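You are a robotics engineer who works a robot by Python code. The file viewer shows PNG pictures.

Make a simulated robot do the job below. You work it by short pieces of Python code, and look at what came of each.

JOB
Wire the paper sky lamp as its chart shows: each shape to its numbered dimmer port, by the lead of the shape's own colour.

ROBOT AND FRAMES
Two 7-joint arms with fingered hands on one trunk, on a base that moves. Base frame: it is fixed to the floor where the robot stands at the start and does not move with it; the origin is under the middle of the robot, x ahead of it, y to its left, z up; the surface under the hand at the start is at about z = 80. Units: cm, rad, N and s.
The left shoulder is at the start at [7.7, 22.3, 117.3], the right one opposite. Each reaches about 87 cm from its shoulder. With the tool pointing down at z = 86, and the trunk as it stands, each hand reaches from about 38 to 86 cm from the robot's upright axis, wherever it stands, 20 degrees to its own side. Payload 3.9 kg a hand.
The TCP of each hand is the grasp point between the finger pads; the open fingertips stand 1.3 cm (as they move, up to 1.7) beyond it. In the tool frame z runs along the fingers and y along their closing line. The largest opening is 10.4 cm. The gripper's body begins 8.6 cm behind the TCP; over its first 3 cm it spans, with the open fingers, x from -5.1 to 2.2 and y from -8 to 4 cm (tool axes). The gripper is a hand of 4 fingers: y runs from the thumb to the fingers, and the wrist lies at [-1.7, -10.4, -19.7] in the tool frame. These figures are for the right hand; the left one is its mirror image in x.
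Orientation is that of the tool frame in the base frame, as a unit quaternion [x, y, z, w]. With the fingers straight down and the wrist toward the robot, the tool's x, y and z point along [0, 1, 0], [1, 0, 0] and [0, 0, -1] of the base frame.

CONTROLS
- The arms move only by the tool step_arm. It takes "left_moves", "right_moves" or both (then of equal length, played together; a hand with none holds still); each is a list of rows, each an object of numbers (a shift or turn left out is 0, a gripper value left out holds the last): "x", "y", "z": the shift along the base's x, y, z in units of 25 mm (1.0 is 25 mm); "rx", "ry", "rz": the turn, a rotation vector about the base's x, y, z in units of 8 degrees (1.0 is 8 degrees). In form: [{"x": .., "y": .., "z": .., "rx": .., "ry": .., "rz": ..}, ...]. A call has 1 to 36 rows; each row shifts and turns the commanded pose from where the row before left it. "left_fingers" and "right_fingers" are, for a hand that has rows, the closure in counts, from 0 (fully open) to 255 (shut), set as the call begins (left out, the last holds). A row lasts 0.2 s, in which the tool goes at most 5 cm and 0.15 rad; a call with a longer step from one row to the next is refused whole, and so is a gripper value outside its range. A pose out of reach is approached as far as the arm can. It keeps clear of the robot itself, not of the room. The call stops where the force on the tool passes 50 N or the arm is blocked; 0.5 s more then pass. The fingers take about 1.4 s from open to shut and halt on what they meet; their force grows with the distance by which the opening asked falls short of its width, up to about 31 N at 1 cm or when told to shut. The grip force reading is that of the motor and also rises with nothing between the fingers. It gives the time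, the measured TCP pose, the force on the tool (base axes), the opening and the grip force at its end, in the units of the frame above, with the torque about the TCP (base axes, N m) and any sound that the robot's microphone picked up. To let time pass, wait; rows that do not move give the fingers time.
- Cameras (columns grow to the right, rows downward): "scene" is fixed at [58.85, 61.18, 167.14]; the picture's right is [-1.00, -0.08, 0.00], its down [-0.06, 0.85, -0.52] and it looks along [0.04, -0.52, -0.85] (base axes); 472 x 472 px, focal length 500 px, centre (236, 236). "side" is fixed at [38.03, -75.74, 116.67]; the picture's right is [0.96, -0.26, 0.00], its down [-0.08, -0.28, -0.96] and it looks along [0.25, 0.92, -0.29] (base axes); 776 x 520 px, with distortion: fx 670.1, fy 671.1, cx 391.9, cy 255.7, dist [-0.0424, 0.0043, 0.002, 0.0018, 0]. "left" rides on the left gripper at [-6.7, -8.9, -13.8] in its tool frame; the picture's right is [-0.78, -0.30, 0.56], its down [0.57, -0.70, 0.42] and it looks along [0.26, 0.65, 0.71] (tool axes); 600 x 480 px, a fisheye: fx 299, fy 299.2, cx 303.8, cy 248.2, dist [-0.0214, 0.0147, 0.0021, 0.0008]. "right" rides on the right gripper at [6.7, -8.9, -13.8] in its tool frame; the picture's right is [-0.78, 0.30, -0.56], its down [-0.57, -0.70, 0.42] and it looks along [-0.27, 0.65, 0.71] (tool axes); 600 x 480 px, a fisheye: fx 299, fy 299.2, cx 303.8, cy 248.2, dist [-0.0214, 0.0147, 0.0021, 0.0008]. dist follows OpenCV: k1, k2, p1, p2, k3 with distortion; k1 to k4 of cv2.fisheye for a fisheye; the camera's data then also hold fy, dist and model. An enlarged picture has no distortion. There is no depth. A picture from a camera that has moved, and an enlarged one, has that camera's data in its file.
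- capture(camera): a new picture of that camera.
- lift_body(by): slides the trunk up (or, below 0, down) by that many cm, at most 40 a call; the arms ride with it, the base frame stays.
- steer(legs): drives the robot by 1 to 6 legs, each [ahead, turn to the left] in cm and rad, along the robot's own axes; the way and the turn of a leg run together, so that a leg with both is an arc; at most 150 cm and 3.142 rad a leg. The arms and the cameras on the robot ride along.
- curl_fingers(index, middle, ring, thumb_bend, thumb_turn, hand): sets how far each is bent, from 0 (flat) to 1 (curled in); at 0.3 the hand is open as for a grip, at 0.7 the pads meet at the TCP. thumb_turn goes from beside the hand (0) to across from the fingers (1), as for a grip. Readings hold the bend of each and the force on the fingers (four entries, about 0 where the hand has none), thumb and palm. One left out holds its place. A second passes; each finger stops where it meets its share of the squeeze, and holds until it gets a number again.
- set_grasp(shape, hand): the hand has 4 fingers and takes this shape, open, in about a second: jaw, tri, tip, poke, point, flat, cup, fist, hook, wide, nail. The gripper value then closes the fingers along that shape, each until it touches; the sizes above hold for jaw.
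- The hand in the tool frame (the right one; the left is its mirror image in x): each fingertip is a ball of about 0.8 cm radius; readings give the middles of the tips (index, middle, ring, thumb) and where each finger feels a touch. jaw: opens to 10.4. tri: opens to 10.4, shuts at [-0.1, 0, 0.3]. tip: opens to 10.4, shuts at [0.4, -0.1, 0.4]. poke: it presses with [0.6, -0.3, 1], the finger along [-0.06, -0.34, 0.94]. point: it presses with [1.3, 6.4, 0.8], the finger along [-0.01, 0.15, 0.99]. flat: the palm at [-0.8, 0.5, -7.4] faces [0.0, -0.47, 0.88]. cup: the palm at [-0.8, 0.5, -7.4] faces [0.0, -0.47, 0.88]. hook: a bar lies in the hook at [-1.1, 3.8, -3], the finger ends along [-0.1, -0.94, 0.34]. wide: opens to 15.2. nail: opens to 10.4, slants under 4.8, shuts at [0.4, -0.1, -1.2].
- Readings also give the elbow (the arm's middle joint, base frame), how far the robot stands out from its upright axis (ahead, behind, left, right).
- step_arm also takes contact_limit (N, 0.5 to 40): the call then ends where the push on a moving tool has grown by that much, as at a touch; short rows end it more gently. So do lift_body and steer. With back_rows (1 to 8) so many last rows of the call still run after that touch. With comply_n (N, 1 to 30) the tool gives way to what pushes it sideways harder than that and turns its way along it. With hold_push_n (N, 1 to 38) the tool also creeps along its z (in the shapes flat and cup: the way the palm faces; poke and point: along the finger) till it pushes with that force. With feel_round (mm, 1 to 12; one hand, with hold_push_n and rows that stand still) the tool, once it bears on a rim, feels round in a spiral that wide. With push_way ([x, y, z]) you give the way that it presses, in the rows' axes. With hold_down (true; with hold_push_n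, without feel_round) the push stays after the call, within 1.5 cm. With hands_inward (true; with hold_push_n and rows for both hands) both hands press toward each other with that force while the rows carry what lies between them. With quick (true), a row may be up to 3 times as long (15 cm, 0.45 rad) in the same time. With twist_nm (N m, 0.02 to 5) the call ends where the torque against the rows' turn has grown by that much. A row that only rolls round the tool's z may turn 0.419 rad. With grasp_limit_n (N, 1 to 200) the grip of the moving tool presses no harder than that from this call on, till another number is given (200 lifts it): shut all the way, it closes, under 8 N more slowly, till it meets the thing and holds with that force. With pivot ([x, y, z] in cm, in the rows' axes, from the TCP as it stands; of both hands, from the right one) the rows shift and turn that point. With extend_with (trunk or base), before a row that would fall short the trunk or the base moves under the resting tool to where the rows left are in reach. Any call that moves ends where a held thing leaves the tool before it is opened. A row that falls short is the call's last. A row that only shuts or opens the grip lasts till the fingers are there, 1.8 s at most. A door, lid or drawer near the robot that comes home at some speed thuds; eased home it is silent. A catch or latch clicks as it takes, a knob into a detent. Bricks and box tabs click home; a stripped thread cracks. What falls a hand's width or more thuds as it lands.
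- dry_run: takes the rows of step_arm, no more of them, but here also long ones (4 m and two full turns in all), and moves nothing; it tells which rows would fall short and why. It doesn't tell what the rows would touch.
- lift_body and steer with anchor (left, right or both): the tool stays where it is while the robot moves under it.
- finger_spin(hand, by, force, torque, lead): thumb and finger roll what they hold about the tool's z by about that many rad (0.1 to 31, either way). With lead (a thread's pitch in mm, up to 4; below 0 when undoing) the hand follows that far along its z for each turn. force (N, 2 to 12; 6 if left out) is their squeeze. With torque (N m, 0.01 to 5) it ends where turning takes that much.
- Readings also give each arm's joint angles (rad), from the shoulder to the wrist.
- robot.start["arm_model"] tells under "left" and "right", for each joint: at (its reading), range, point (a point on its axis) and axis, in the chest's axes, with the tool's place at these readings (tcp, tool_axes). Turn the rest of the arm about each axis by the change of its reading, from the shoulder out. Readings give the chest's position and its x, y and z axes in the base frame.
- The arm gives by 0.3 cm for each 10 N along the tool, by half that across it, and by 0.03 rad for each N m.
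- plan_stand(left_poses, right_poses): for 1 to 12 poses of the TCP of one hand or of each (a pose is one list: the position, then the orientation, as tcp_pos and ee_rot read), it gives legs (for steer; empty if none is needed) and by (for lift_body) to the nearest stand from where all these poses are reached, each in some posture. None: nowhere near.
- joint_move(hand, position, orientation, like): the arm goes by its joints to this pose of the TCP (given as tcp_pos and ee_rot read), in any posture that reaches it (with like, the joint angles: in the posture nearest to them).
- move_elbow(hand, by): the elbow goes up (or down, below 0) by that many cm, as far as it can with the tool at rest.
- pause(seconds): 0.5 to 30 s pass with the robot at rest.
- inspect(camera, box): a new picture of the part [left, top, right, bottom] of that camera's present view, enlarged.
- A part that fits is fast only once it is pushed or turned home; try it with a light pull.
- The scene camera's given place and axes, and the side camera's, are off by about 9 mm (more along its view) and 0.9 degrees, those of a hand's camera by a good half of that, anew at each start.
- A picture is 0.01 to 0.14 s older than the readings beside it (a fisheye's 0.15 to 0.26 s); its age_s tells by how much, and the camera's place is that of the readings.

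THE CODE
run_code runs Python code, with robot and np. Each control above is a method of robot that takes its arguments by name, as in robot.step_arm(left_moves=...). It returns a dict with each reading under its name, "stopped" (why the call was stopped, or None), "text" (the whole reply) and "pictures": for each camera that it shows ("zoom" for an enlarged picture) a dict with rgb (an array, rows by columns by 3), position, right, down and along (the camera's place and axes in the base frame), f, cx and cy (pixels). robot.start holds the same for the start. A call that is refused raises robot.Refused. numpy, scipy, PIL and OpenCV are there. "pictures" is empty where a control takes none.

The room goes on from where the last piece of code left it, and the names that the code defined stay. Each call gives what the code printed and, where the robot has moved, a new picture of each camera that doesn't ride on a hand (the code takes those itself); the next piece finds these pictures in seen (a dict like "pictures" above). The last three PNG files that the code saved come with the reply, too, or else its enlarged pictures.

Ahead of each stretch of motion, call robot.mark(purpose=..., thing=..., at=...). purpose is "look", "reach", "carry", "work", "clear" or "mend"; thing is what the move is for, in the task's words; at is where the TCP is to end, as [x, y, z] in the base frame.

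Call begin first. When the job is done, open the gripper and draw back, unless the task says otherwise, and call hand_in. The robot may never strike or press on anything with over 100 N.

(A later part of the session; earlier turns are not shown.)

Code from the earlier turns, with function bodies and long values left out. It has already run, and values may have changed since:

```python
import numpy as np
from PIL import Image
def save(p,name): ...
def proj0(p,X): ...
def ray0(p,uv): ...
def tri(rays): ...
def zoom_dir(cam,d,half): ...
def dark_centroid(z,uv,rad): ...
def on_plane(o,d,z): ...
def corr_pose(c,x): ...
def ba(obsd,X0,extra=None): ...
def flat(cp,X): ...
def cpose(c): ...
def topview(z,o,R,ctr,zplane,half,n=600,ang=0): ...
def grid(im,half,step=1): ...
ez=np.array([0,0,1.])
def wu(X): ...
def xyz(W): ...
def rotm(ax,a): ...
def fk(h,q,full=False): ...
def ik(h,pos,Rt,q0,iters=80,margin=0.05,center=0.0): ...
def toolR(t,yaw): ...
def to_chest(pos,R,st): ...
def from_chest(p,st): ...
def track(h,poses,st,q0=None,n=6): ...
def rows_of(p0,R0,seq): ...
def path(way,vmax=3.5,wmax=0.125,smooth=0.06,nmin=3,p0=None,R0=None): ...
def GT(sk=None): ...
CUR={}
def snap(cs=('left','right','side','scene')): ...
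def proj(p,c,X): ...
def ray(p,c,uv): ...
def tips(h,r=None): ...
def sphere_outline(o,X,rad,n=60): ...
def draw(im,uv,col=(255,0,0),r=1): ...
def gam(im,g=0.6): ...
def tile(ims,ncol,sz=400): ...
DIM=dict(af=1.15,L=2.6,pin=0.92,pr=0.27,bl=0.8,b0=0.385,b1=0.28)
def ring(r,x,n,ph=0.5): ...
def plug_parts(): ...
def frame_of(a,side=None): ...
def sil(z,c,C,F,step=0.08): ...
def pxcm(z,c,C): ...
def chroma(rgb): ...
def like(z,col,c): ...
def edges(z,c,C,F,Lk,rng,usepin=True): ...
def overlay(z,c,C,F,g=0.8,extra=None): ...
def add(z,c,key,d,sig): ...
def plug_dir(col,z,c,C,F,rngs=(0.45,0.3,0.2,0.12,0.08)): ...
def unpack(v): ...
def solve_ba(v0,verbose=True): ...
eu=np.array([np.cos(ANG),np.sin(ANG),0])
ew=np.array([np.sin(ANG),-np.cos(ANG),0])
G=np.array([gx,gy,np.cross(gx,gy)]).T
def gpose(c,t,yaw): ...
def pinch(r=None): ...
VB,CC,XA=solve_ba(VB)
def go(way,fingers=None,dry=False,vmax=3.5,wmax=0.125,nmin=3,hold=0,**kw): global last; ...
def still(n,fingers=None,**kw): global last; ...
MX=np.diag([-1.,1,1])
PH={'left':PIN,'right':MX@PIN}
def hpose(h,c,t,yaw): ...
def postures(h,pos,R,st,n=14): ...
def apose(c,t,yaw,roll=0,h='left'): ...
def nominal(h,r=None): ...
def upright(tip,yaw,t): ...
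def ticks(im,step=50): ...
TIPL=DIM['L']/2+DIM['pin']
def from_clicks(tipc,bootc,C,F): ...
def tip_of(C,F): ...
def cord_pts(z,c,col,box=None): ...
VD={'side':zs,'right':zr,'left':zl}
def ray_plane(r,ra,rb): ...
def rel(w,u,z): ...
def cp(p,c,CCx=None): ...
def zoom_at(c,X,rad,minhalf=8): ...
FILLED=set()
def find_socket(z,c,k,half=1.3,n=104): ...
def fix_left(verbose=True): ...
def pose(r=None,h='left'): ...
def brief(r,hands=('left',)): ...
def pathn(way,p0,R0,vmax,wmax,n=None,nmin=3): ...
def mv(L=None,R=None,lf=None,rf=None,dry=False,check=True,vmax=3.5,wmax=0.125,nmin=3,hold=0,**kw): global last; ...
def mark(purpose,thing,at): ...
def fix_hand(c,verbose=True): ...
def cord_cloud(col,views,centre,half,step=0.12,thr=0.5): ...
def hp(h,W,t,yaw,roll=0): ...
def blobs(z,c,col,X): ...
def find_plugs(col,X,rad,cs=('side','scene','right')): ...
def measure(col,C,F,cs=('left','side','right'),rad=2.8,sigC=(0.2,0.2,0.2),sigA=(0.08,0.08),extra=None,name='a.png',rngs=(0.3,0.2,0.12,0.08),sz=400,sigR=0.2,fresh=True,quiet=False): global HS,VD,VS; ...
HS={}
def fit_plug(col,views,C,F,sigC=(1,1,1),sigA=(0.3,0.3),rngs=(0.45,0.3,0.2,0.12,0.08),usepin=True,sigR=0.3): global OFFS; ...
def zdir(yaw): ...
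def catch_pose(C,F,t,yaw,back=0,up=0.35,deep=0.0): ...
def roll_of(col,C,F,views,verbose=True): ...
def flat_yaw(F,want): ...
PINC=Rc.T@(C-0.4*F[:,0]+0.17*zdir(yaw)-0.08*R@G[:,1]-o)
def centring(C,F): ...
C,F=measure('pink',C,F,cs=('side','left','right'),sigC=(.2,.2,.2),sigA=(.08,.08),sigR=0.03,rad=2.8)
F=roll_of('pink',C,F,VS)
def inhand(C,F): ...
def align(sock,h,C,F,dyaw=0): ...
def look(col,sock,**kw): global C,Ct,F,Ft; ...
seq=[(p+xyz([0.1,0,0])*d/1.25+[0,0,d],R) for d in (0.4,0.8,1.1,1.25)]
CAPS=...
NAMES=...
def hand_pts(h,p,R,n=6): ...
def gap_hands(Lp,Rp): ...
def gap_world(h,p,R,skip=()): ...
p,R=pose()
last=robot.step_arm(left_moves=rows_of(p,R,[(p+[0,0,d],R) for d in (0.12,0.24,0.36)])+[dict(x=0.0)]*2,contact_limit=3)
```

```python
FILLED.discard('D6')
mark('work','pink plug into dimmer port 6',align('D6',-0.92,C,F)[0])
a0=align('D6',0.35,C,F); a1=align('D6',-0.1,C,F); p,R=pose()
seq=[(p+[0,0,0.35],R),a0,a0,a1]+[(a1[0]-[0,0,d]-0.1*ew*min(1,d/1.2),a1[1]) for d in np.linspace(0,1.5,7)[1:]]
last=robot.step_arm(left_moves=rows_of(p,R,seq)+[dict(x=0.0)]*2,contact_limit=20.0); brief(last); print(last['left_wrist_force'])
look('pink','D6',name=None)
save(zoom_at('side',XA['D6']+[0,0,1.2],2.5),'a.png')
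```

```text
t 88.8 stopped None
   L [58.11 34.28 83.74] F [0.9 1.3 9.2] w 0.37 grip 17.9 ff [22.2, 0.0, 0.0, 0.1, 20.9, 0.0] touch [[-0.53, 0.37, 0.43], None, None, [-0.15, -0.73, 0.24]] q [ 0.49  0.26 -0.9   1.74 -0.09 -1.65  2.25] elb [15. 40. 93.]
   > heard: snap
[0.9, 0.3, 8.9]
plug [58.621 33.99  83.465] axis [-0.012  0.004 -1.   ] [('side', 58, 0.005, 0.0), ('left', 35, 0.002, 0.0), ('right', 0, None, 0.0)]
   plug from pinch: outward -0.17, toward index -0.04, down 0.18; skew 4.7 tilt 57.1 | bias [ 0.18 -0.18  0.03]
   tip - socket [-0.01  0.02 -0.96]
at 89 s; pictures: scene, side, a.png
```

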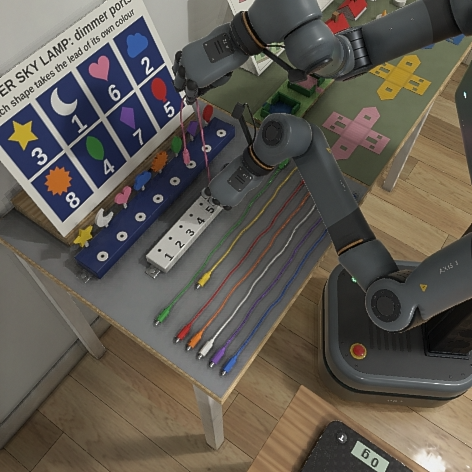

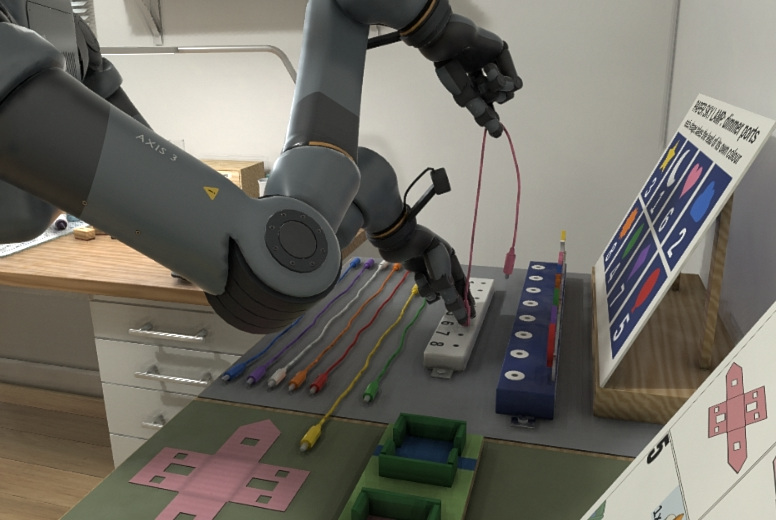

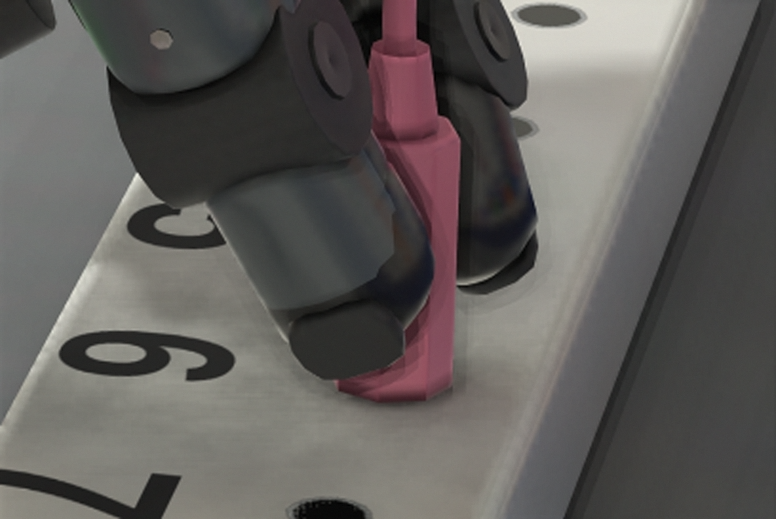

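```python
FILLED.add('D6')
p,R=pose()
last=robot.step_arm(left_moves=rows_of(p,R,[(p+[0,0,0.3],R),(p+[0,0,0.6],R)])+[dict(x=0.0)]*2); brief(last); print(last['left_wrist_force'])
look('pink','D6',name=None)
last=robot.step_arm(left_moves=[dict(x=0.0)]*5,hold_push_n=2,push_way=[0,0,1]); brief(last); print(last['left_wrist_force'])
look('pink','D6',name=None)
save(zoom_at('side',XA['D6']+[0,0,1.2],2.5),'a.png')
```

```text
t 89.7 stopped None
   L [58.12 34.02 83.89] F [1.9 0.9 2.1] w 0.37 grip 18.3 ff [21.7, 0.1, 0.1, 0.0, 19.5, 0.0] touch [[-0.63, 0.33, 0.42], None, None, [-0.18, -0.67, 0.36]] q [ 0.49  0.26 -0.9   1.75 -0.09 -1.66  2.25] elb [15. 40. 93.]
[2.6, -0.1, 1.3]
plug [58.606 33.96  83.482] axis [-0.003 -0.    -1.   ] [('side', 57, 0.005, 0.01), ('left', 34, 0.002, 0.01), ('right', 0, None, 0.0)]
   plug from pinch: outward -0.14, toward index -0.05, down 0.22; skew 4.7 tilt 58.0 | bias [ 0.13  0.08 -0.06]
   tip - socket [-0.01 -0.02 -0.94]
t 91.2 stopped None
   L [58.16 34.17 83.99] F [ 1.5  0.7 -0.6] w 0.35 grip 17.9 ff [18.9, 0.0, 0.1, 0.1, 18.1, 0.0] touch [[-0.51, 0.31, 0.43], None, None, [-0.05, -0.69, 0.25]] q [ 0.5   0.26 -0.89  1.75 -0.09 -1.67  2.24] elb [16. 39. 93.]
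[0.9, 0.3, -2.1]
plug [58.598 33.988 83.587] axis [-0.001 -0.014 -1.   ] [('side', 61, 0.005, 0.01), ('left', 32, 0.003, 0.02), ('right', 0, None, 0.0)]
   plug from pinch: outward -0.17, toward index -0.04, down 0.28; skew 4.0 tilt 58.5 | bias [ 0.11 -0.06  0.  ]
   tip - socket [-0.01 -0.03 -0.83]
at 91 s; pictures: scene, side, a.png
```

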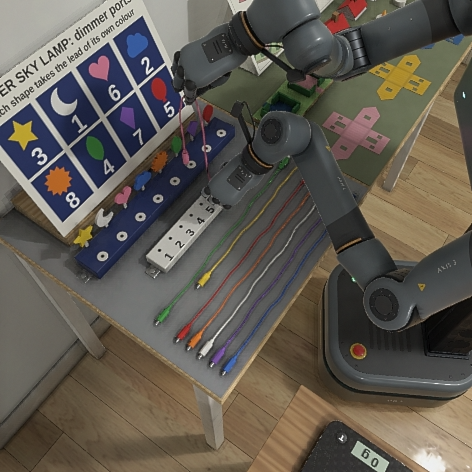

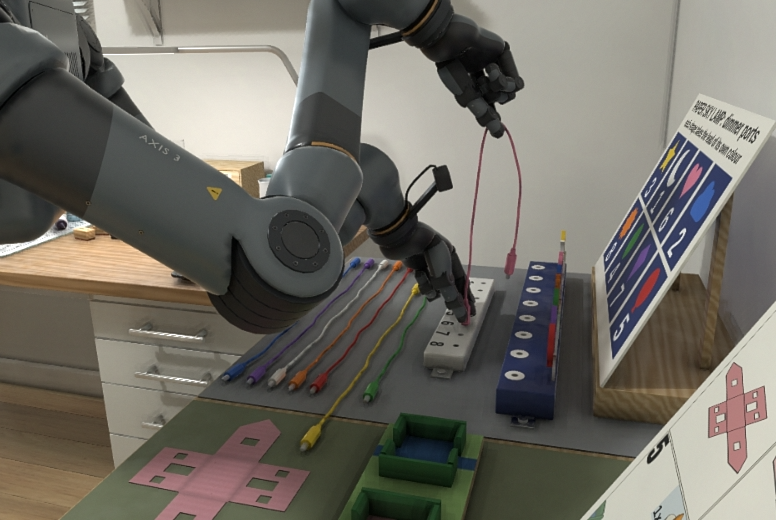

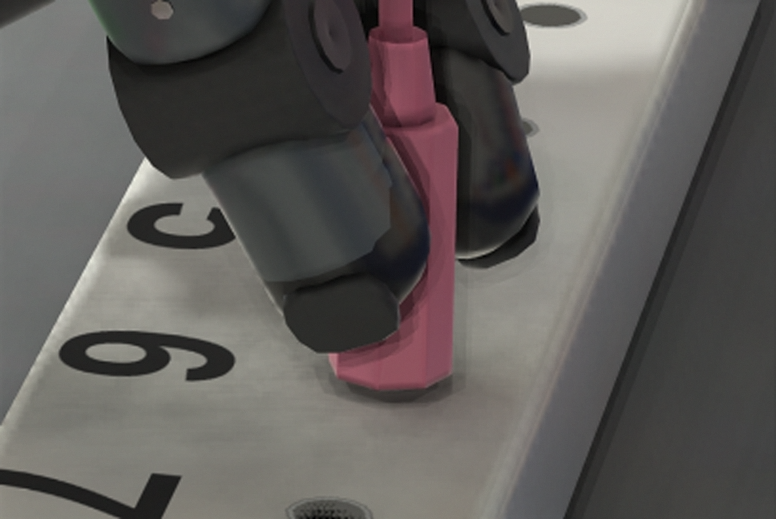

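```python
p,R=pose()
last=robot.step_arm(left_moves=rows_of(p,R,[(p-[0,0,0.25],R),(p-[0,0,0.45],R)])+[dict(x=0.0)]); brief(last)
p,R=pose(); mark('clear','pink plug in dimmer port 6',p-2.5*zdir(74)+[0,0,1.5])
last=robot.step_arm(left_moves=[dict(x=0.0),dict(z=0.06)],left_fingers=205); brief(last)
p,R=pose()
wl=[(p-2.5*zdir(74)+[0,0,1.5],R),hp('left',[55.5,43,89.5],-33,78),hp('left',[60.5,46.3,88.3],-33,80)]
wr=[pose(None,'right'),hp('right',[62.3,40,106],-20,87),hp('right',[62.8,45.5,103.6],-12,92)]
wr[0]=(wr[0][0]+xyz([0,0.5,-0.3]),wr[0][1],2)
mark('reach','pink lead, second hanging plug',hp('left',[65.5,45.5,87.4],-33,80)[0])
mv(L=wl,R=wr,lf=195,vmax=2.2,hold=5)
snap(); fix_hand('left'); fix_hand('right')
cand=find_plugs('pink',xyz([65,45,87]),6,cs=('side','scene','left','right')); print([(wu(P).round(2),n) for P,n in cand])
save(CUR['left'],'a.png')
def seat(col,sock,cs=('side','scene'),name='b.png'):
    Cs,Fs=measure(col,XA[sock]+[0,0,1.32],frame_of(-ez,eu),cs=cs,sigC=(.2,.03,.03),sigA=(.03,.03),sigR=0.3,name=name,fresh=False,quiet=True)
    print('   seated depth',sock,round(float(-(tip_of(Cs,Fs)-XA[sock])[2]),2))
seat('pink','D6')
```

```text
t 91.9 stopped None
   L [58.19 34.14 83.97] F [ 0.4  0.7 -0.4] w 0.35 grip 18.1 ff [20.3, 0.0, 0.1, 0.0, 18.9, 0.0] touch [[-0.5, 0.31, 0.39], None, None, [-0.11, -0.68, 0.31]] q [ 0.49  0.26 -0.89  1.75 -0.09 -1.66  2.24] elb [16. 39. 93.]
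t 93.6 stopped None
   L [58.04 34.22 84.03] F [-0.3  0.1 -0.2] w 2.1 grip 0.0 ff [0.1, 0.0, 0.0, 0.0, 0.0, 0.1] touch None q [ 0.49  0.26 -0.89  1.75 -0.09 -1.66  2.24] elb [16. 39. 93.]
t 96.9 stopped None
   L [60.12 46.35 88.74] F [ 0.  -0.2  0. ] w 2.44 grip 0.1 ff [0.1, 0.0, 0.0, 0.1, 0.0, 0.1] touch None q [ 0.57  0.37 -0.72  1.69 -0.04 -1.61  2.15] elb [16. 43. 95.]
   R [ 63.15  45.31 104.25] F [-0.1 -0.2 -0. ] w 0.0 grip 4.2 ff [0.0, 0.0, 0.0, 0.1, 0.0, 0.0] touch None q [ 1.08  0.23 -0.61  1.46  0.61 -1.37  0.12] elb [ 50.   4. 106.]
   off left [ 0.117 -0.     0.228]
left fix 6 [0.219 0.161 0.125] [-0.12 -0.1  -0.02] cost 1.8
right fix 5 [0.066 0.168 0.045] [-0.03 -0.04  0.18] cost 0.9
[(array([64.93, 45.37, 86.89]), 4), (array([69.63, 47.15, 88.02]), 3)]
   seated depth D6 0.8
at 98 s; pictures: scene, side, a.png, b.png
```

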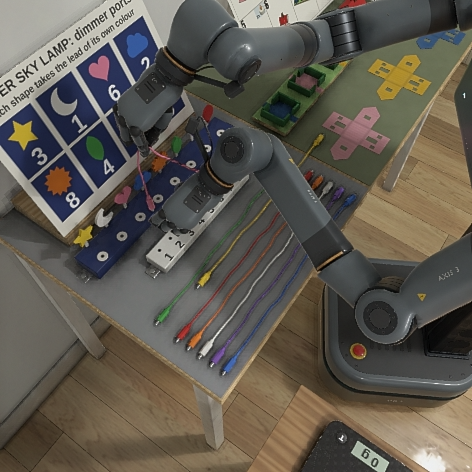

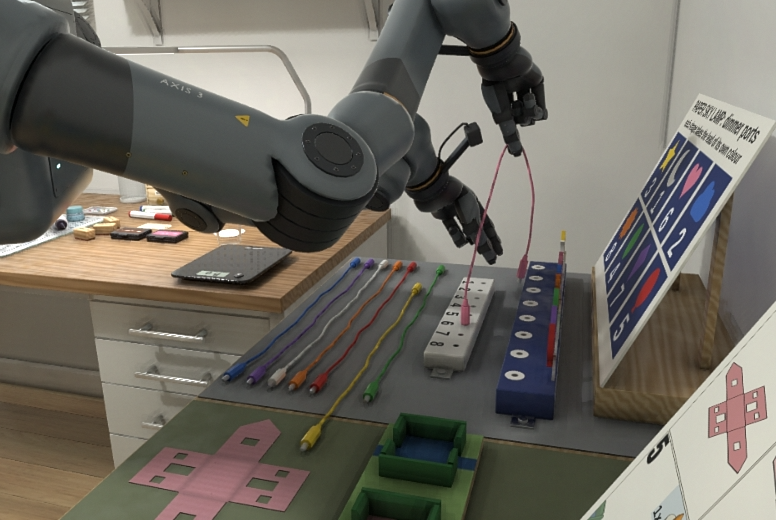

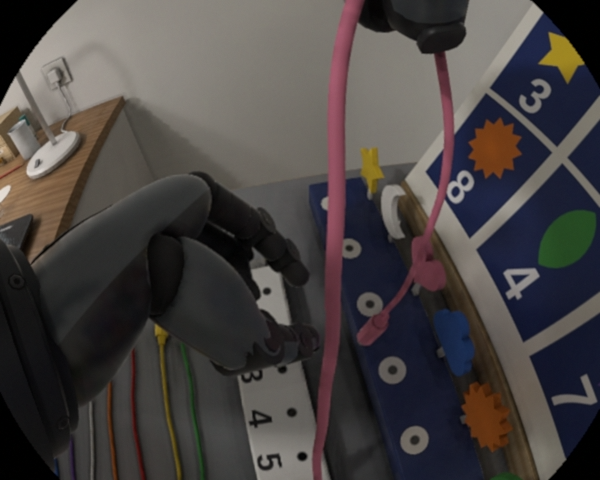

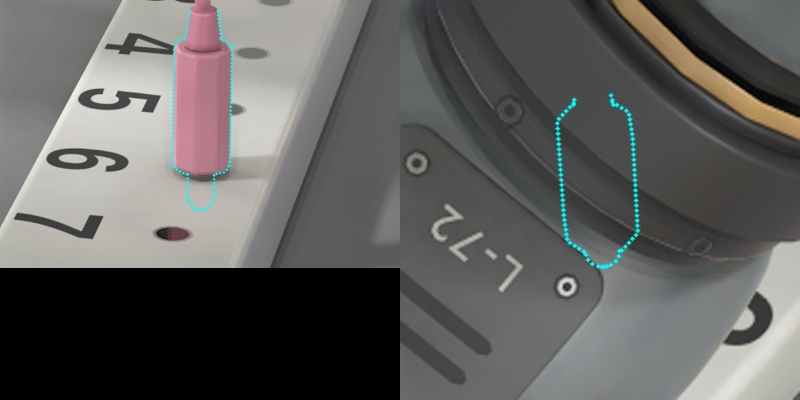

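```python
def hang_fit(col,C,F=None,cs=('side','left','right','scene'),name='a.png'):
    F=frame_of(-ez,eu) if F is None else F
    C,F=measure(col,C,F,cs=cs,sigC=(.4,.4,.4),sigA=(.25,.25),sigR=0.01,rad=3.2,rngs=(0.5,0.4,0.3,0.2,0.12,0.08),name=None,quiet=True)
    F=roll_of(col,C,F,VS,False)
    C,F=measure(col,C,F,cs=cs,sigC=(.1,.1,.1),sigA=(.06,.06),sigR=0.01,rad=3.0,rngs=(0.15,0.1,0.08),name=name,fresh=False)
    F=roll_of(col,C,F,VS)
    return C,F
C,F=hang_fit('pink',cand[0][0]); print(flat_yaw(F,80)); centring(C,F)
for yw in (flat_yaw(F,80),flat_yaw(F,80)-45,flat_yaw(F,80)+45):
    cpz=catch_pose(C,F,-33,yw); print(round(yw),gap_hands(cpz,pose(None,'right')),gap_world('left',*cpz))
```

```text
plug [64.903 45.386 86.759] axis [-0.182  0.074 -0.98 ] [('side', 104, 0.003, 0.04), ('left', 72, 0.003, 0.03), ('right', 79, 0.009, 0.06), ('scene', 97, 0.002, 0.03)]
roll [('side', 1.1, 0.86, 0.018), ('left', 0.6, 0.93, 0.053), ('right', 0.2, 0.93, 0.052), ('scene', 42.5, 0.81, 0.012)] -> turn 0.2
85.48544293464334
   plug from pinch: outward 4.46, toward index -0.14, down 0.85; skew 2.3 tilt 45.9 | bias [ 0.13 -0.05 -0.17]
85 (2.9, 'wrist', 'thumb1') [(3.24, 'lamp', 'thumb3'), (3.79, 'shapes', 'index3'), (5.9, 'dimmer', 'thumb3')]
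40 (0.8, 'cam', 'thumb1') [(2.14, 'shapes', 'index1'), (3.32, 'lamp', 'index3'), (5.48, 'dimmer', 'thumb3')]
130 (6.2, 'palmI', 'thumb3') [(2.02, 'shapes', 'thumb1'), (3.08, 'lamp', 'thumb3'), (5.79, 'dimmer', 'index3')]
at 98 s; pictures: a.png
```

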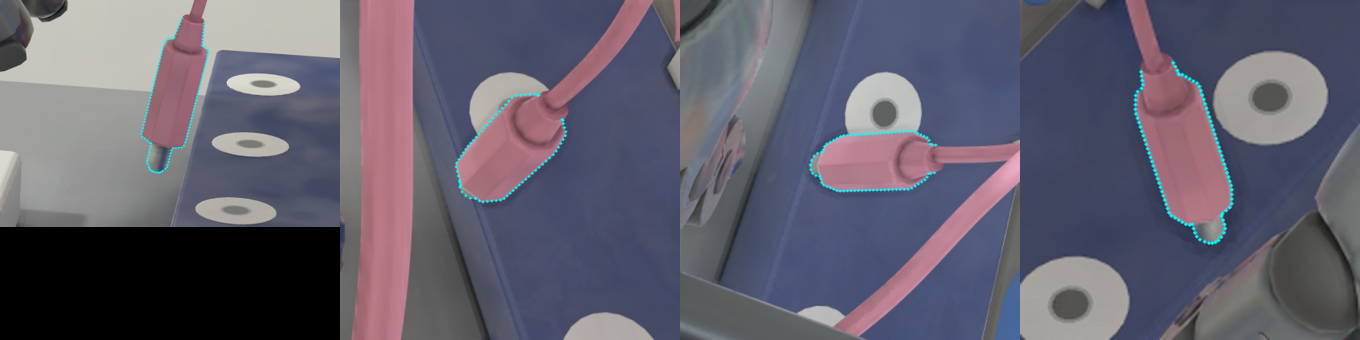

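```python
def gap_strand(Lp,A,B):
    P,r,nm=hand_pts('left',*Lp); d=B-A; t=np.clip((P-A)@d/(d@d),0,1); D=np.linalg.norm(P-A-np.outer(t,d),axis=1)-r; i=D.argmin(); return round(float(D[i]),1),nm[i]
def ringp(): return pinch_r()+[0,0,0.6]
def pinch_r():
    p,R=pose(None,'right'); return p+R@PH['right']
yaw=flat_yaw(F,80)
S0=XA['D6']+[0,0,3.5]
print(wu(ringp()),np.linalg.norm(ringp()-S0))
for t in (-33,-38):
    cpz=catch_pose(C,F,t,yaw); print(t,gap_strand(cpz,S0,ringp()-1.0*ew),gap_hands(cpz,pose(None,'right')))
BIAS=xyz([0.05,-0.05,-0.1])
mv(L=[catch_pose(C,F,-36,yaw,back=1.5,up=0.45),catch_pose(C,F,-36,yaw,up=0.45,deep=0.03)],vmax=1.6,hold=2,lf=200)
C,F=measure('pink',C,F,cs=('side','left','right','scene'),sigC=(.4,.4,.4),sigA=(.08,.08),sigR=0.01,rad=2.8,rngs=(0.45,0.3,0.2,0.12,0.08)); F=roll_of('pink',C,F,VS); print(flat_yaw(F,80)); centring(C,F)
```

```text
[ 62.864  45.338 104.4  ] 22.288198195567908
-33 (-1.0, 'palmI') (2.9, 'wrist', 'thumb1')
-38 (-1.3, 'palmI') (3.8, 'wrist', 'thumb1')
t 99.6 stopped None
   L [64.46 45.37 87.32] F [ 0.5  0.6 -0.1] w 2.32 grip 0.1 ff [0.0, 0.1, 0.1, 0.0, 0.0, 0.1] touch None q [ 0.78  0.22 -0.81  1.34 -0.04 -1.68  2.21] elb [23. 40. 98.]
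plug [64.923 45.67  86.779] axis [-0.191  0.093 -0.977] [('side', 44, 0.005, 0.01), ('left', 69, 0.005, 0.02), ('right', 0, None, 0.0), ('scene', 15, 0.009, 0.0)]
roll [('side', 22.5, 0.0, 0.0), ('left', 44.0, 0.83, 0.08), ('right', 22.5, 0.0, 0.0), ('scene', 22.5, 0.0, 0.0)] -> turn -1.0
86.39766601712084
   plug from pinch: outward -0.10, toward index 0.34, down 0.37; skew 0.9 tilt 53.1 | bias [ 0.09 -0.08 -0.05]
at 100 s; pictures: scene, side, a.png
```

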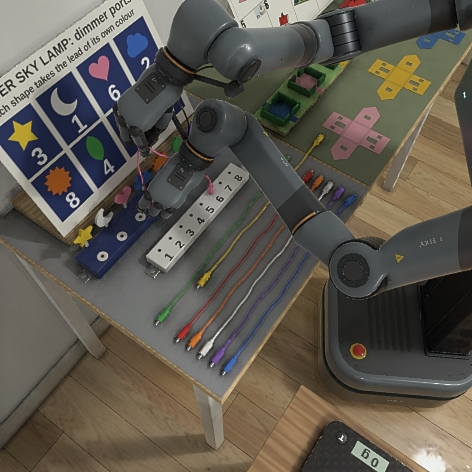

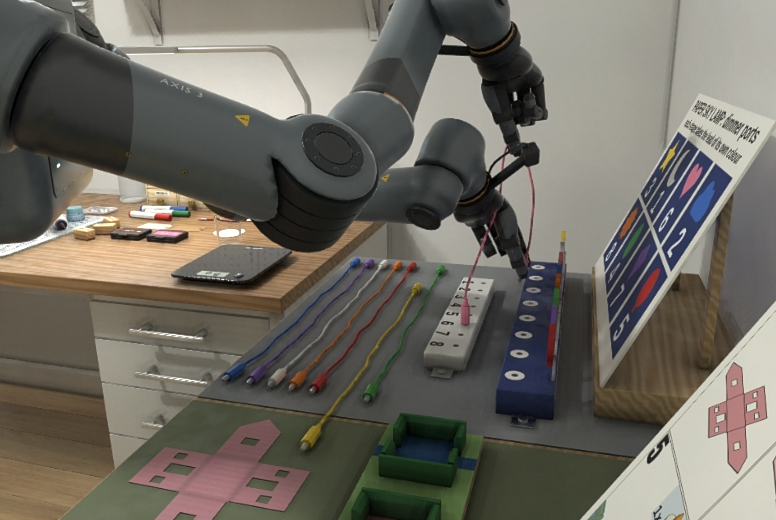

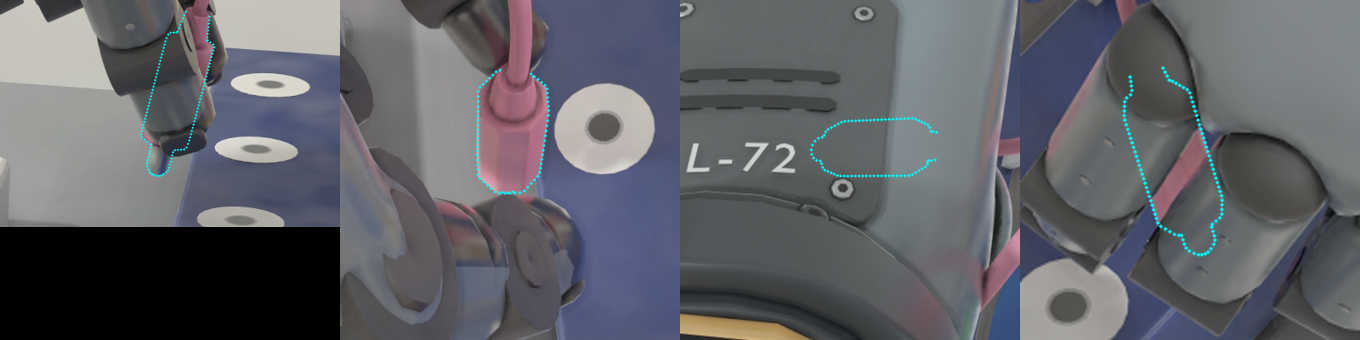

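```python
def offsets(C,F):
    p,R=pose(); o,Rc=cp(CUR['left'],'left'); m=o+Rc@PINC; y=R@G[:,1]; a=F[:,0]; ow=np.cross(y,a); ow=ow*np.sign(ow@R[:,2]); ow/=np.linalg.norm(ow); d=C-m
    return d@ow,d@y,d@a,ow,y,a
def close_on(C,F,want=0.03,grip=14):
    do,dy,da,ow,y,a=offsets(C,F); p,R=pose()
    mv(L=[(p+(do-want)*ow+dy*y,R)],lf=255,grasp_limit_n=grip,nmin=2,hold=2,check=False)
    return C
close_on(C,F)
C,F=measure('pink',C,F,cs=('side','left','right','scene'),sigC=(.25,.25,.25),sigA=(.06,.06),sigR=0.05,rad=2.8); centring(C,F); Ct,Ft=inhand(C,F); print(last['left_fingertips'])
```

```text
t 101.7 stopped None
   L [64.21 45.74 87.34] F [-0.1 -0.4  0. ] w 0.68 grip 14.1 ff [13.3, 0.1, 0.0, 0.1, 13.3, 0.0] touch [[-0.56, 0.35, 0.4], None, None, [-0.07, -0.72, 0.04]] q [ 0.78  0.23 -0.8   1.35 -0.04 -1.68  2.2 ] elb [22. 41. 98.]
plug [64.698 45.646 86.903] axis [-0.185  0.194 -0.963] [('side', 57, 0.012, 0.01), ('left', 37, 0.014, 0.01), ('right', 0, None, 0.0), ('scene', 11, 0.007, 0.0)]
   plug from pinch: outward -0.25, toward index 0.01, down 0.30; skew 6.8 tilt 52.4 | bias [ 0.28 -0.15 -0.02]
[[-0.72, 0.77, 0.4], [1.13, -0.38, -5.45], [2.98, -0.61, -6.2], [0.27, -1.18, 0.19]]
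at 102 s; pictures: scene, side, a.png
```

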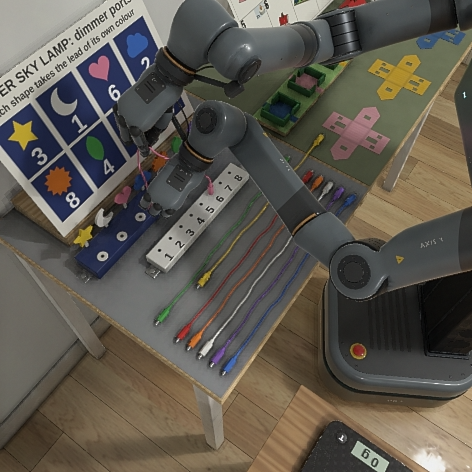

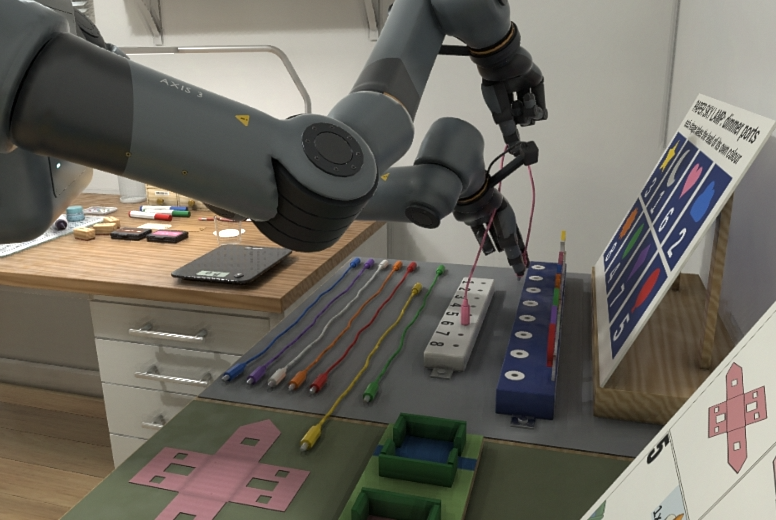

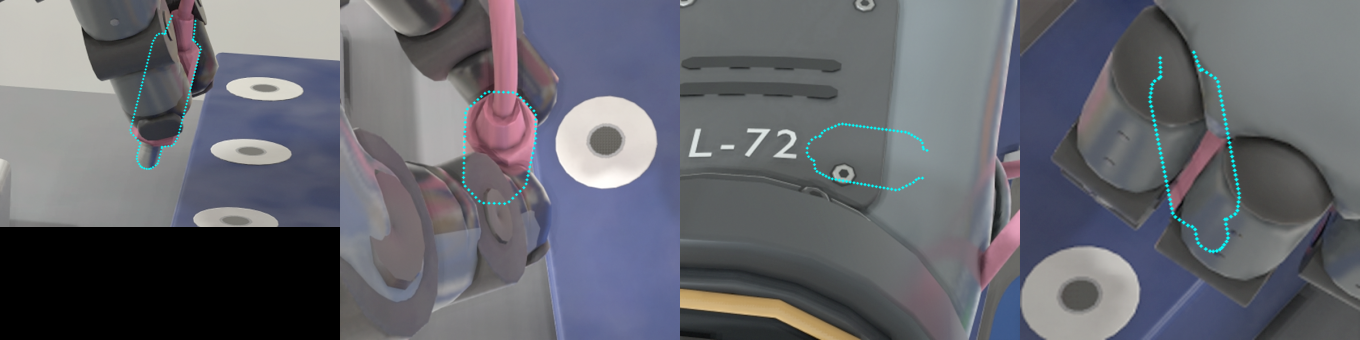

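```python
a=align('L3',0.45,C,F); pr,Rr=pose(None,'right'); wr=(pr+xyz([2.0,1.2,-2.4]),Rr)
a2=align('L3',-1.0,C,F); print(gap_hands(a,wr),gap_hands(a2,wr),gap_world('left',*a2),np.linalg.norm(ringp()+xyz([2,1.2,-2.4])-S0))
mark('carry','pink plug to the heart socket',a[0])
mv(L=[(a[0]+[0,0,0.9],a[1]),a],R=[wr],vmax=1.2,wmax=0.08,hold=2)
def look(col,sock,cs=('side','left','right','scene'),**kw):
    global C,F,Ct,Ft
    p,R=pose(); C,F=measure(col,p+R@Ct,R@Ft,cs=cs,sigR=0.03,extra=XA[sock],**kw); Ct,Ft=inhand(C,F)
    centring(C,F); T=np.array(last['left_fingertips']); l=T[0]-T[3]
    print('   tip - socket',wu(tip_of(C,F)-XA[sock]).round(2),'off square to the pads %.1f'%np.degrees(np.arcsin(Ft[:,0]@l/np.linalg.norm(l))))
look('pink','L3')
save(VD['side'],'b.png')
```

```text
(-1.1, 'cam', 'thumb2') (-0.3, 'cam', 'thumb2') [(0.55, 'lamp', 'index3'), (1.87, 'dimmer', 'ring1'), (2.31, 'shapes', 'index3')] 21.499716303741554
t 103.8 stopped None
   L [66.05 47.69 86.1 ] F [ 0.4 -0.3  0.2] w 0.57 grip 14.3 ff [13.4, 0.0, 0.1, 0.1, 13.4, 0.0] touch [[-0.53, 0.26, 0.43], None, None, [-0.2, -0.66, 0.29]] q [ 0.7   0.26 -0.68  1.37  0.03 -1.45  2.25] elb [21. 41. 97.]
   R [ 65.14  46.51 101.73] F [-0.   0.2 -0.2] w 0.0 grip 4.5 ff [0.1, 0.0, 0.0, 0.0, 0.1, 0.0] touch None q [ 1.09  0.21 -0.63  1.35  0.62 -1.28  0.08] elb [ 50.   4. 106.]
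plug [66.669 47.54  85.629] axis [-0.004 -0.012 -1.   ] [('side', 71, 0.005, 0.01), ('left', 39, 0.004, 0.01), ('right', 2, 0.004, 0.12), ('scene', 16, 0.006, 0.0)]
   plug from pinch: outward -0.15, toward index 0.02, down 0.31; skew 6.2 tilt 52.6 | bias [ 0.25 -0.13 -0.08]
   tip - socket [0.16 0.02 0.4 ] off square to the pads 3.5
at 104 s; pictures: scene, side, a.png, b.png
```

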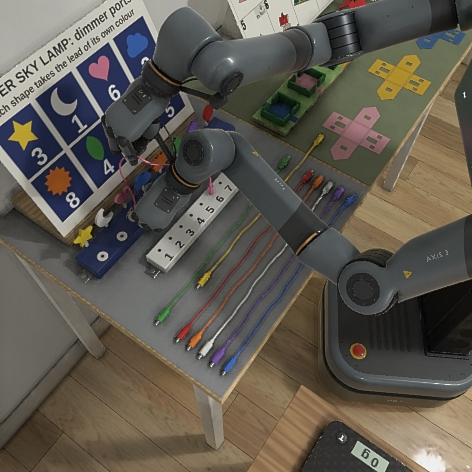

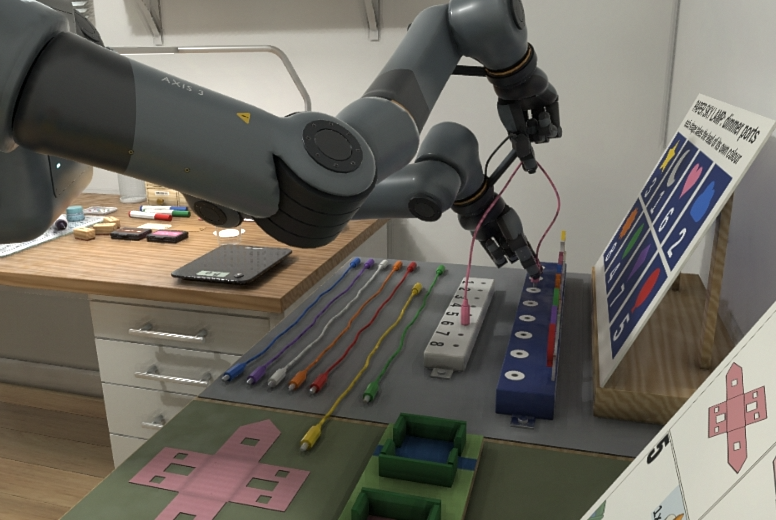

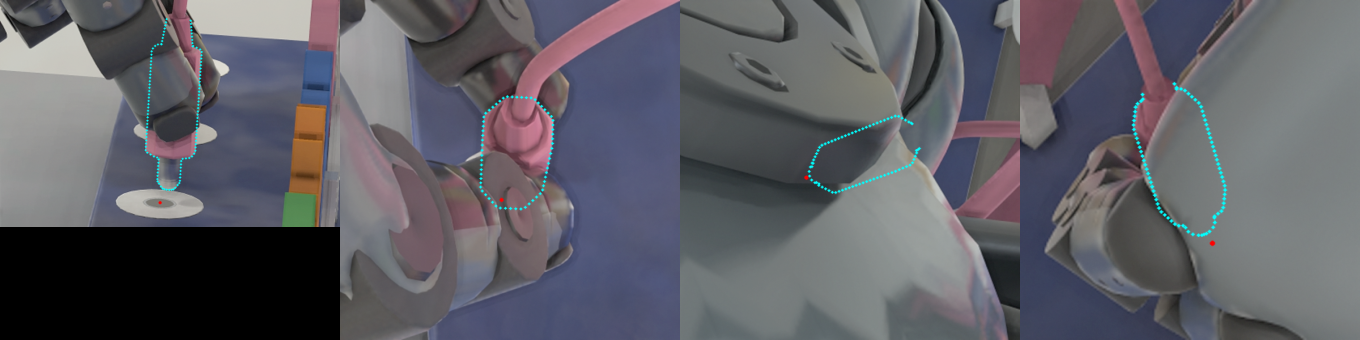

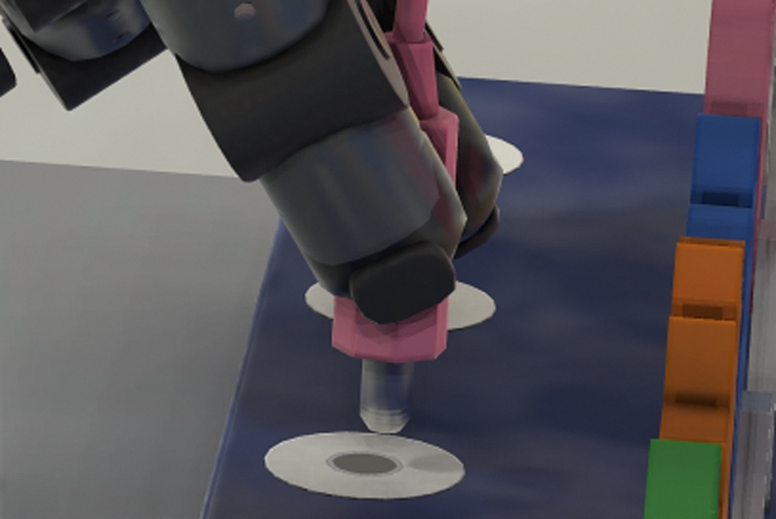

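```python
def enter(col,sock,du=0.0):
    mark('work',col+' plug into '+NAMEOF[sock],align(sock,-0.92,C,F)[0])
    a1=align(sock,0.15,C,F); p,R=pose(); a1=(a1[0]+du*eu,a1[1])
    seq=[a1]+[(a1[0]-[0,0,d],a1[1]) for d in (0.12,0.3,0.47)]
    global last
    last=robot.step_arm(left_moves=rows_of(p,R,seq)+[dict(x=0.0)]*2,contact_limit=4.0); brief(last)
def press(col,sock,depth=1.65,grip=18):
    global last
    p,R=pose(); e=tip_of(C,F)-XA[sock]; top=XA[sock]-(C-0.3*F[:,0]); top[2]=0
    todo=depth+e[2]; zd=R[:,2]*[1,1,0]; zd/=np.linalg.norm(zd)
    seq=[(p+top*min(1,2*s)-0.08*zd*s-[0,0,todo*s],R) for s in np.linspace(0,1,6)[1:]]
    last=robot.step_arm(left_moves=rows_of(p,R,seq)+[dict(x=0.0)]*2,contact_limit=22.0,left_fingers=255,grasp_limit_n=grip); brief(last)
    return 'snap' in last['text']
NAMEOF={'D%d'%i:'dimmer port %d'%i for i in range(1,9)}
NAMEOF.update({'L%d'%(i+1):"the %s's socket"%n for i,n in enumerate(['star','moon','heart','cloud','sun','leaf','kite','balloon'])})
enter('pink','L3',-0.04); look('pink','L3',cs=('side','left'))
if (tip_of(C,F)-XA['L3'])[2]<-0.15:
    print(press('pink','L3')); look('pink','L3',cs=('side','left'))
save(VD['side'],'b.png')
```

```text
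t 105.1 stopped None
   L [65.91 47.6  85.38] F [0.3 1.4 2.8] w 0.56 grip 13.5 ff [15.0, 0.0, 0.0, 0.0, 13.4, 0.0] touch [[-0.53, 0.41, 0.37], None, None, [-0.21, -0.69, 0.3]] q [ 0.69  0.27 -0.7   1.37  0.02 -1.44  2.27] elb [20. 41. 97.]
plug [66.478 47.314 85.016] axis [ 0.008 -0.089 -0.996] [('side', 65, 0.01, 0.01), ('left', 46, 0.006, 0.02)]
   plug from pinch: outward -0.13, toward index -0.09, down 0.27; skew 1.1 tilt 54.0 | bias [ 0.17 -0.16 -0.02]
   tip - socket [-0.   -0.37 -0.21] off square to the pads -1.6
t 106.7 stopped None
   L [65.88 47.58 84.56] F [ 0.5  0.6 11.2] w 0.58 grip 18.1 ff [19.4, 0.0, 0.1, 0.0, 19.0, 0.0] touch [[-0.6, 0.26, 0.42], None, None, [-0.2, -0.73, 0.17]] q [ 0.68  0.27 -0.71  1.35  0.01 -1.41  2.28] elb [20. 41. 96.]
   > heard: snap
True
plug [66.495 47.275 84.344] axis [ 0.002 -0.17  -0.985] [('side', 47, 0.008, 0.01), ('left', 47, 0.006, 0.01)]
   plug from pinch: outward -0.13, toward index -0.23, down 0.12; skew -3.7 tilt 53.5 | bias [ 0.23 -0.05 -0.06]
   tip - socket [-0.   -0.6  -0.86] off square to the pads -1.6
at 107 s; pictures: scene, side, a.png, b.png
```

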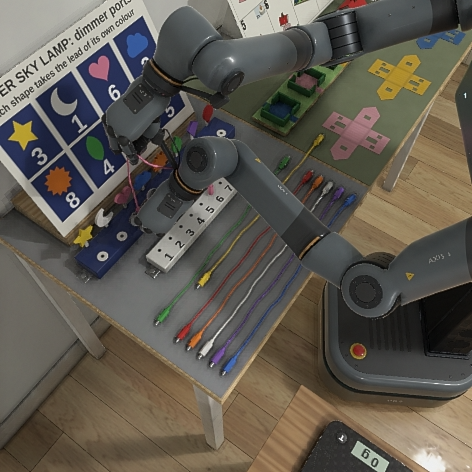

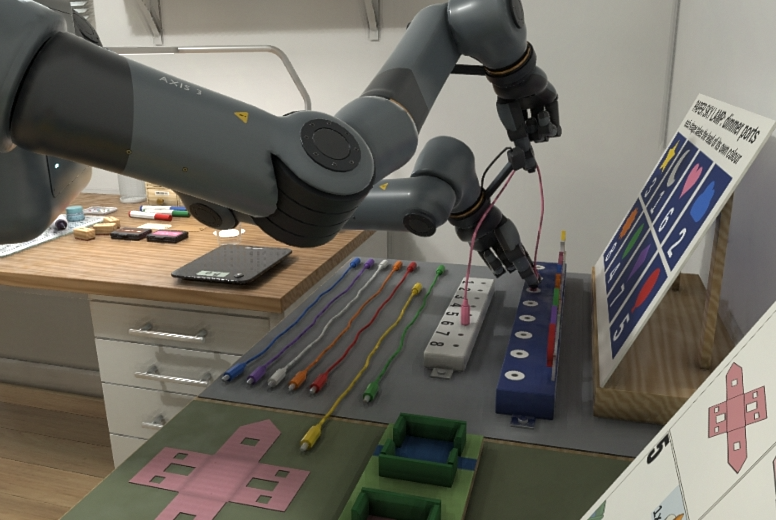

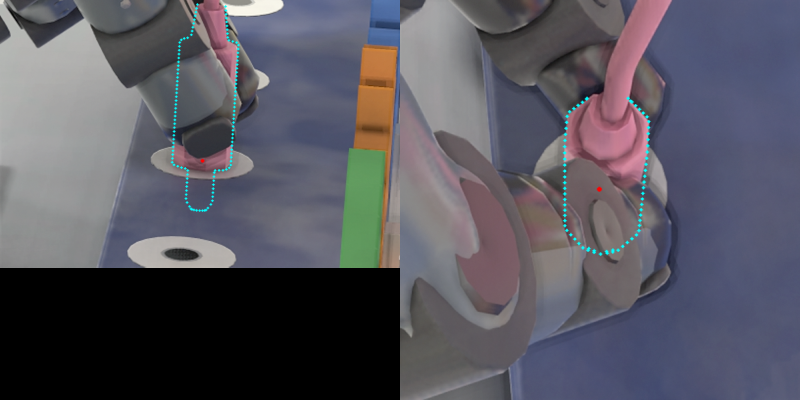

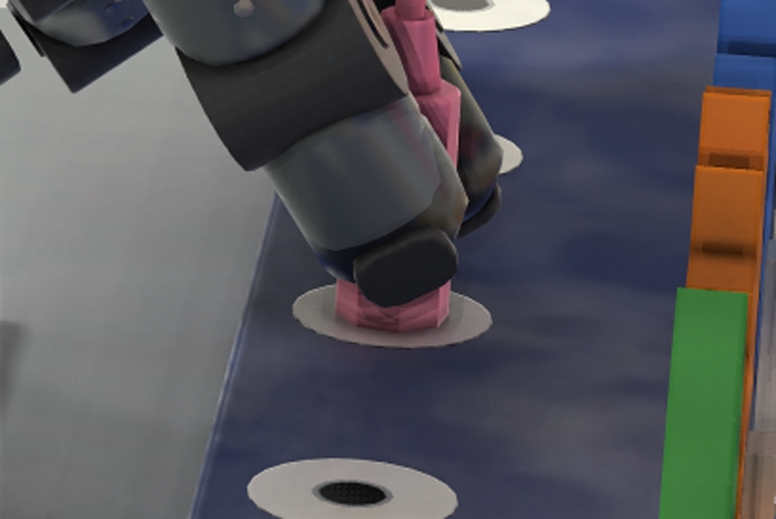

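```python
FILLED.add('L3')
def depth_of(col,sock,cs=('side',),name=None,fresh=True,guess=0.88):
    global HS
    if fresh:
        snap(cs); HS={c:(0.04 if fix_hand(c,False)>=3 else 0.2) for c in cs if c in('left','right')}
    C0=XA[sock]+[0,0,TIPL-guess]
    vs=[(zoom_at(c,C0+[0,0,0.3],2.6),c) for c in cs]; vs=[v for v in vs if v[0] is not None]
    keep=DIM['pin']; DIM['pin']=0.17
    old=dict(HS); HS.update({c:0.012 for c in cs if c in('side','scene')})
    try: Cs,Fs,info,E=fit_plug(col,vs,C0,frame_of(-ez,eu),sigC=(.2,.02,.03),sigA=(.02,.01),rngs=(0.25,0.18,0.12,0.08),usepin=False,sigR=0.2)
    finally: DIM['pin']=keep; HS.clear(); HS.update(old)
    d=float(-(tip_of(Cs,Fs)-XA[sock])[2])
    if name: Image.fromarray(tile([overlay(z,c,Cs+o,Fs,0.8) for (z,c),o in zip(vs,OFFS)],len(vs),450)).save(name)
    return round(d,2)
def dz(ds,hold=2,**kw):
    global last
    prev=0; rows=[]
    for d in ds: rows.append(dict(z=(d-prev)/2.5)); prev=d
    last=robot.step_arm(left_moves=rows+[dict(x=0.0)]*hold,**kw); brief(last)
    return last.get('left_mean force',last['left_wrist_force'])[2]
print(depth_of('pink','L3'))
dz([0.4,0.8]); print(depth_of('pink','L3'))
dz([0.25],hold=3); print(depth_of('pink','L3',name='a.png'))
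```

```text
0.96
t 107.6 stopped None
   L [65.91 47.55 84.61] F [ 1.6 -1.   0.8] w 0.57 grip 18.2 ff [16.7, 0.0, 0.0, 0.0, 17.5, 0.0] touch [[-0.62, 0.28, 0.36], None, None, [-0.18, -0.73, 0.3]] q [ 0.68  0.26 -0.7   1.36  0.02 -1.42  2.27] elb [20. 42. 97.]
0.96
t 108.5 stopped None
   L [65.9  47.57 84.66] F [ 0.6 -0.9  0.2] w 0.57 grip 17.9 ff [15.6, 0.0, 0.0, 0.0, 16.9, 0.0] touch [[-0.58, 0.29, 0.41], None, None, [-0.19, -0.69, 0.32]] q [ 0.68  0.26 -0.7   1.36  0.02 -1.43  2.27] elb [20. 42. 97.]
0.95
at 109 s; pictures: scene, side, a.png
```

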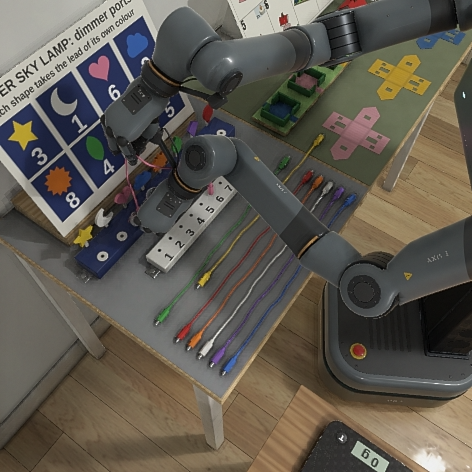

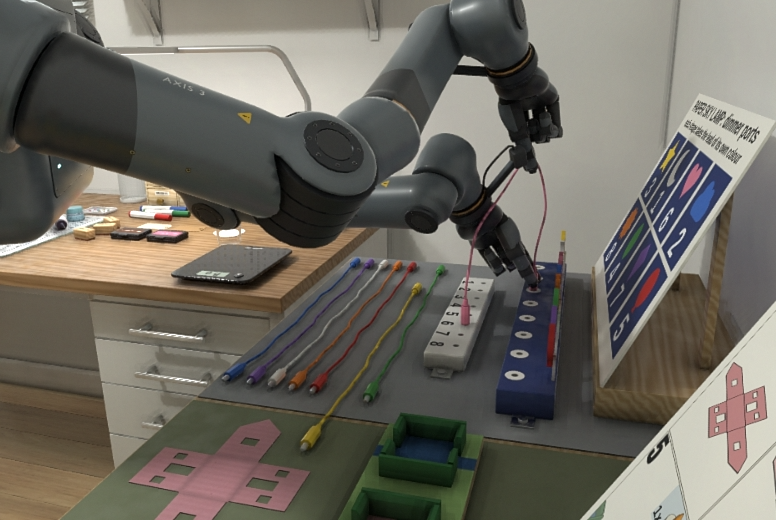

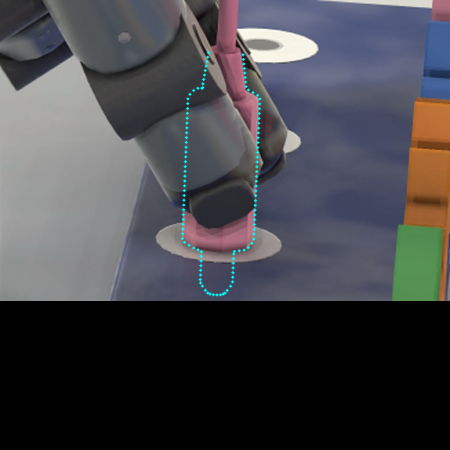

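```python
f=dz([0.28],hold=3); print(depth_of('pink','L3'))
if f>-1: f=dz([0.15],hold=3); print(depth_of('pink','L3'))
dz([-0.4,-0.8],hold=2); print(depth_of('pink','L3',name='a.png'),depth_of('pink','D6',fresh=False))
```

```text
t 109.6 stopped None
   L [65.95 47.64 84.7 ] F [ 0.  -1.3 -2.2] w 0.55 grip 18.0 ff [15.1, 0.1, 0.1, 0.1, 16.0, 0.0] touch [[-0.47, 0.31, 0.4], None, None, [-0.18, -0.71, 0.27]] q [ 0.68  0.26 -0.7   1.36  0.02 -1.43  2.26] elb [20. 41. 97.]
0.85
t 110.5 stopped None
   L [65.87 47.68 84.66] F [ 0.3 -0.8  3.3] w 0.54 grip 18.6 ff [17.3, 0.1, 0.0, 0.0, 18.4, 0.0] touch [[-0.58, 0.5, 0.39], None, None, [-0.19, -0.7, 0.33]] q [ 0.68  0.26 -0.7   1.36  0.01 -1.42  2.27] elb [20. 41. 97.]
0.83 0.82
at 111 s; pictures: scene, side, a.png
```

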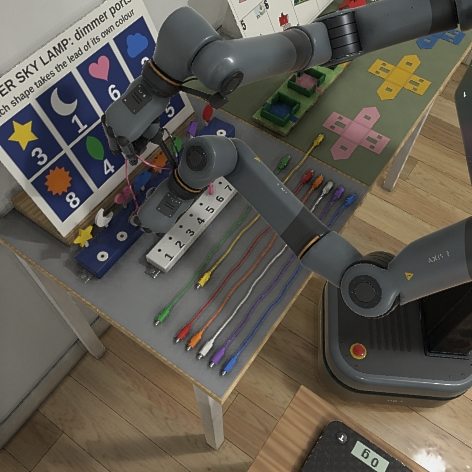

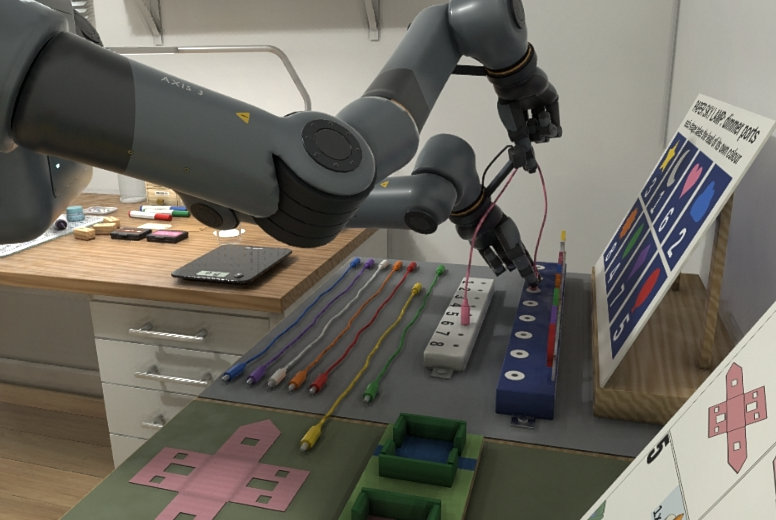

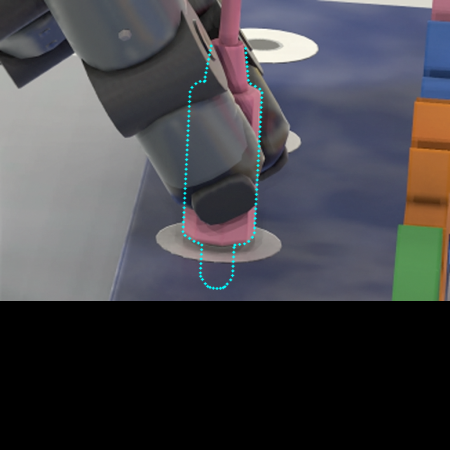

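```python
dz([-0.2],hold=3); print(depth_of('pink','L3'))
dz([-0.3],hold=2); print(depth_of('pink','L3',name='a.png'))
```

```text
t 111.4 stopped None
   L [65.86 47.68 84.62] F [ 0.3 -0.8  5.3] w 0.55 grip 18.2 ff [17.9, 0.0, 0.0, 0.0, 18.6, 0.1] touch [[-0.61, 0.49, 0.38], None, None, [-0.13, -0.64, 0.31]] q [ 0.68  0.26 -0.7   1.35  0.01 -1.42  2.27] elb [20. 41. 96.]
0.84
t 112.2 stopped None
   L [65.85 47.64 84.69] F [-0.1 -0.1  8. ] w 0.55 grip 17.7 ff [18.4, 0.1, 0.0, 0.1, 19.0, 0.0] touch [[-0.59, 0.42, 0.35], None, None, [-0.17, -0.76, 0.26]] q [ 0.68  0.26 -0.7   1.35  0.   -1.41  2.27] elb [20. 41. 97.]
0.93
at 112 s; pictures: scene, side, a.png
```

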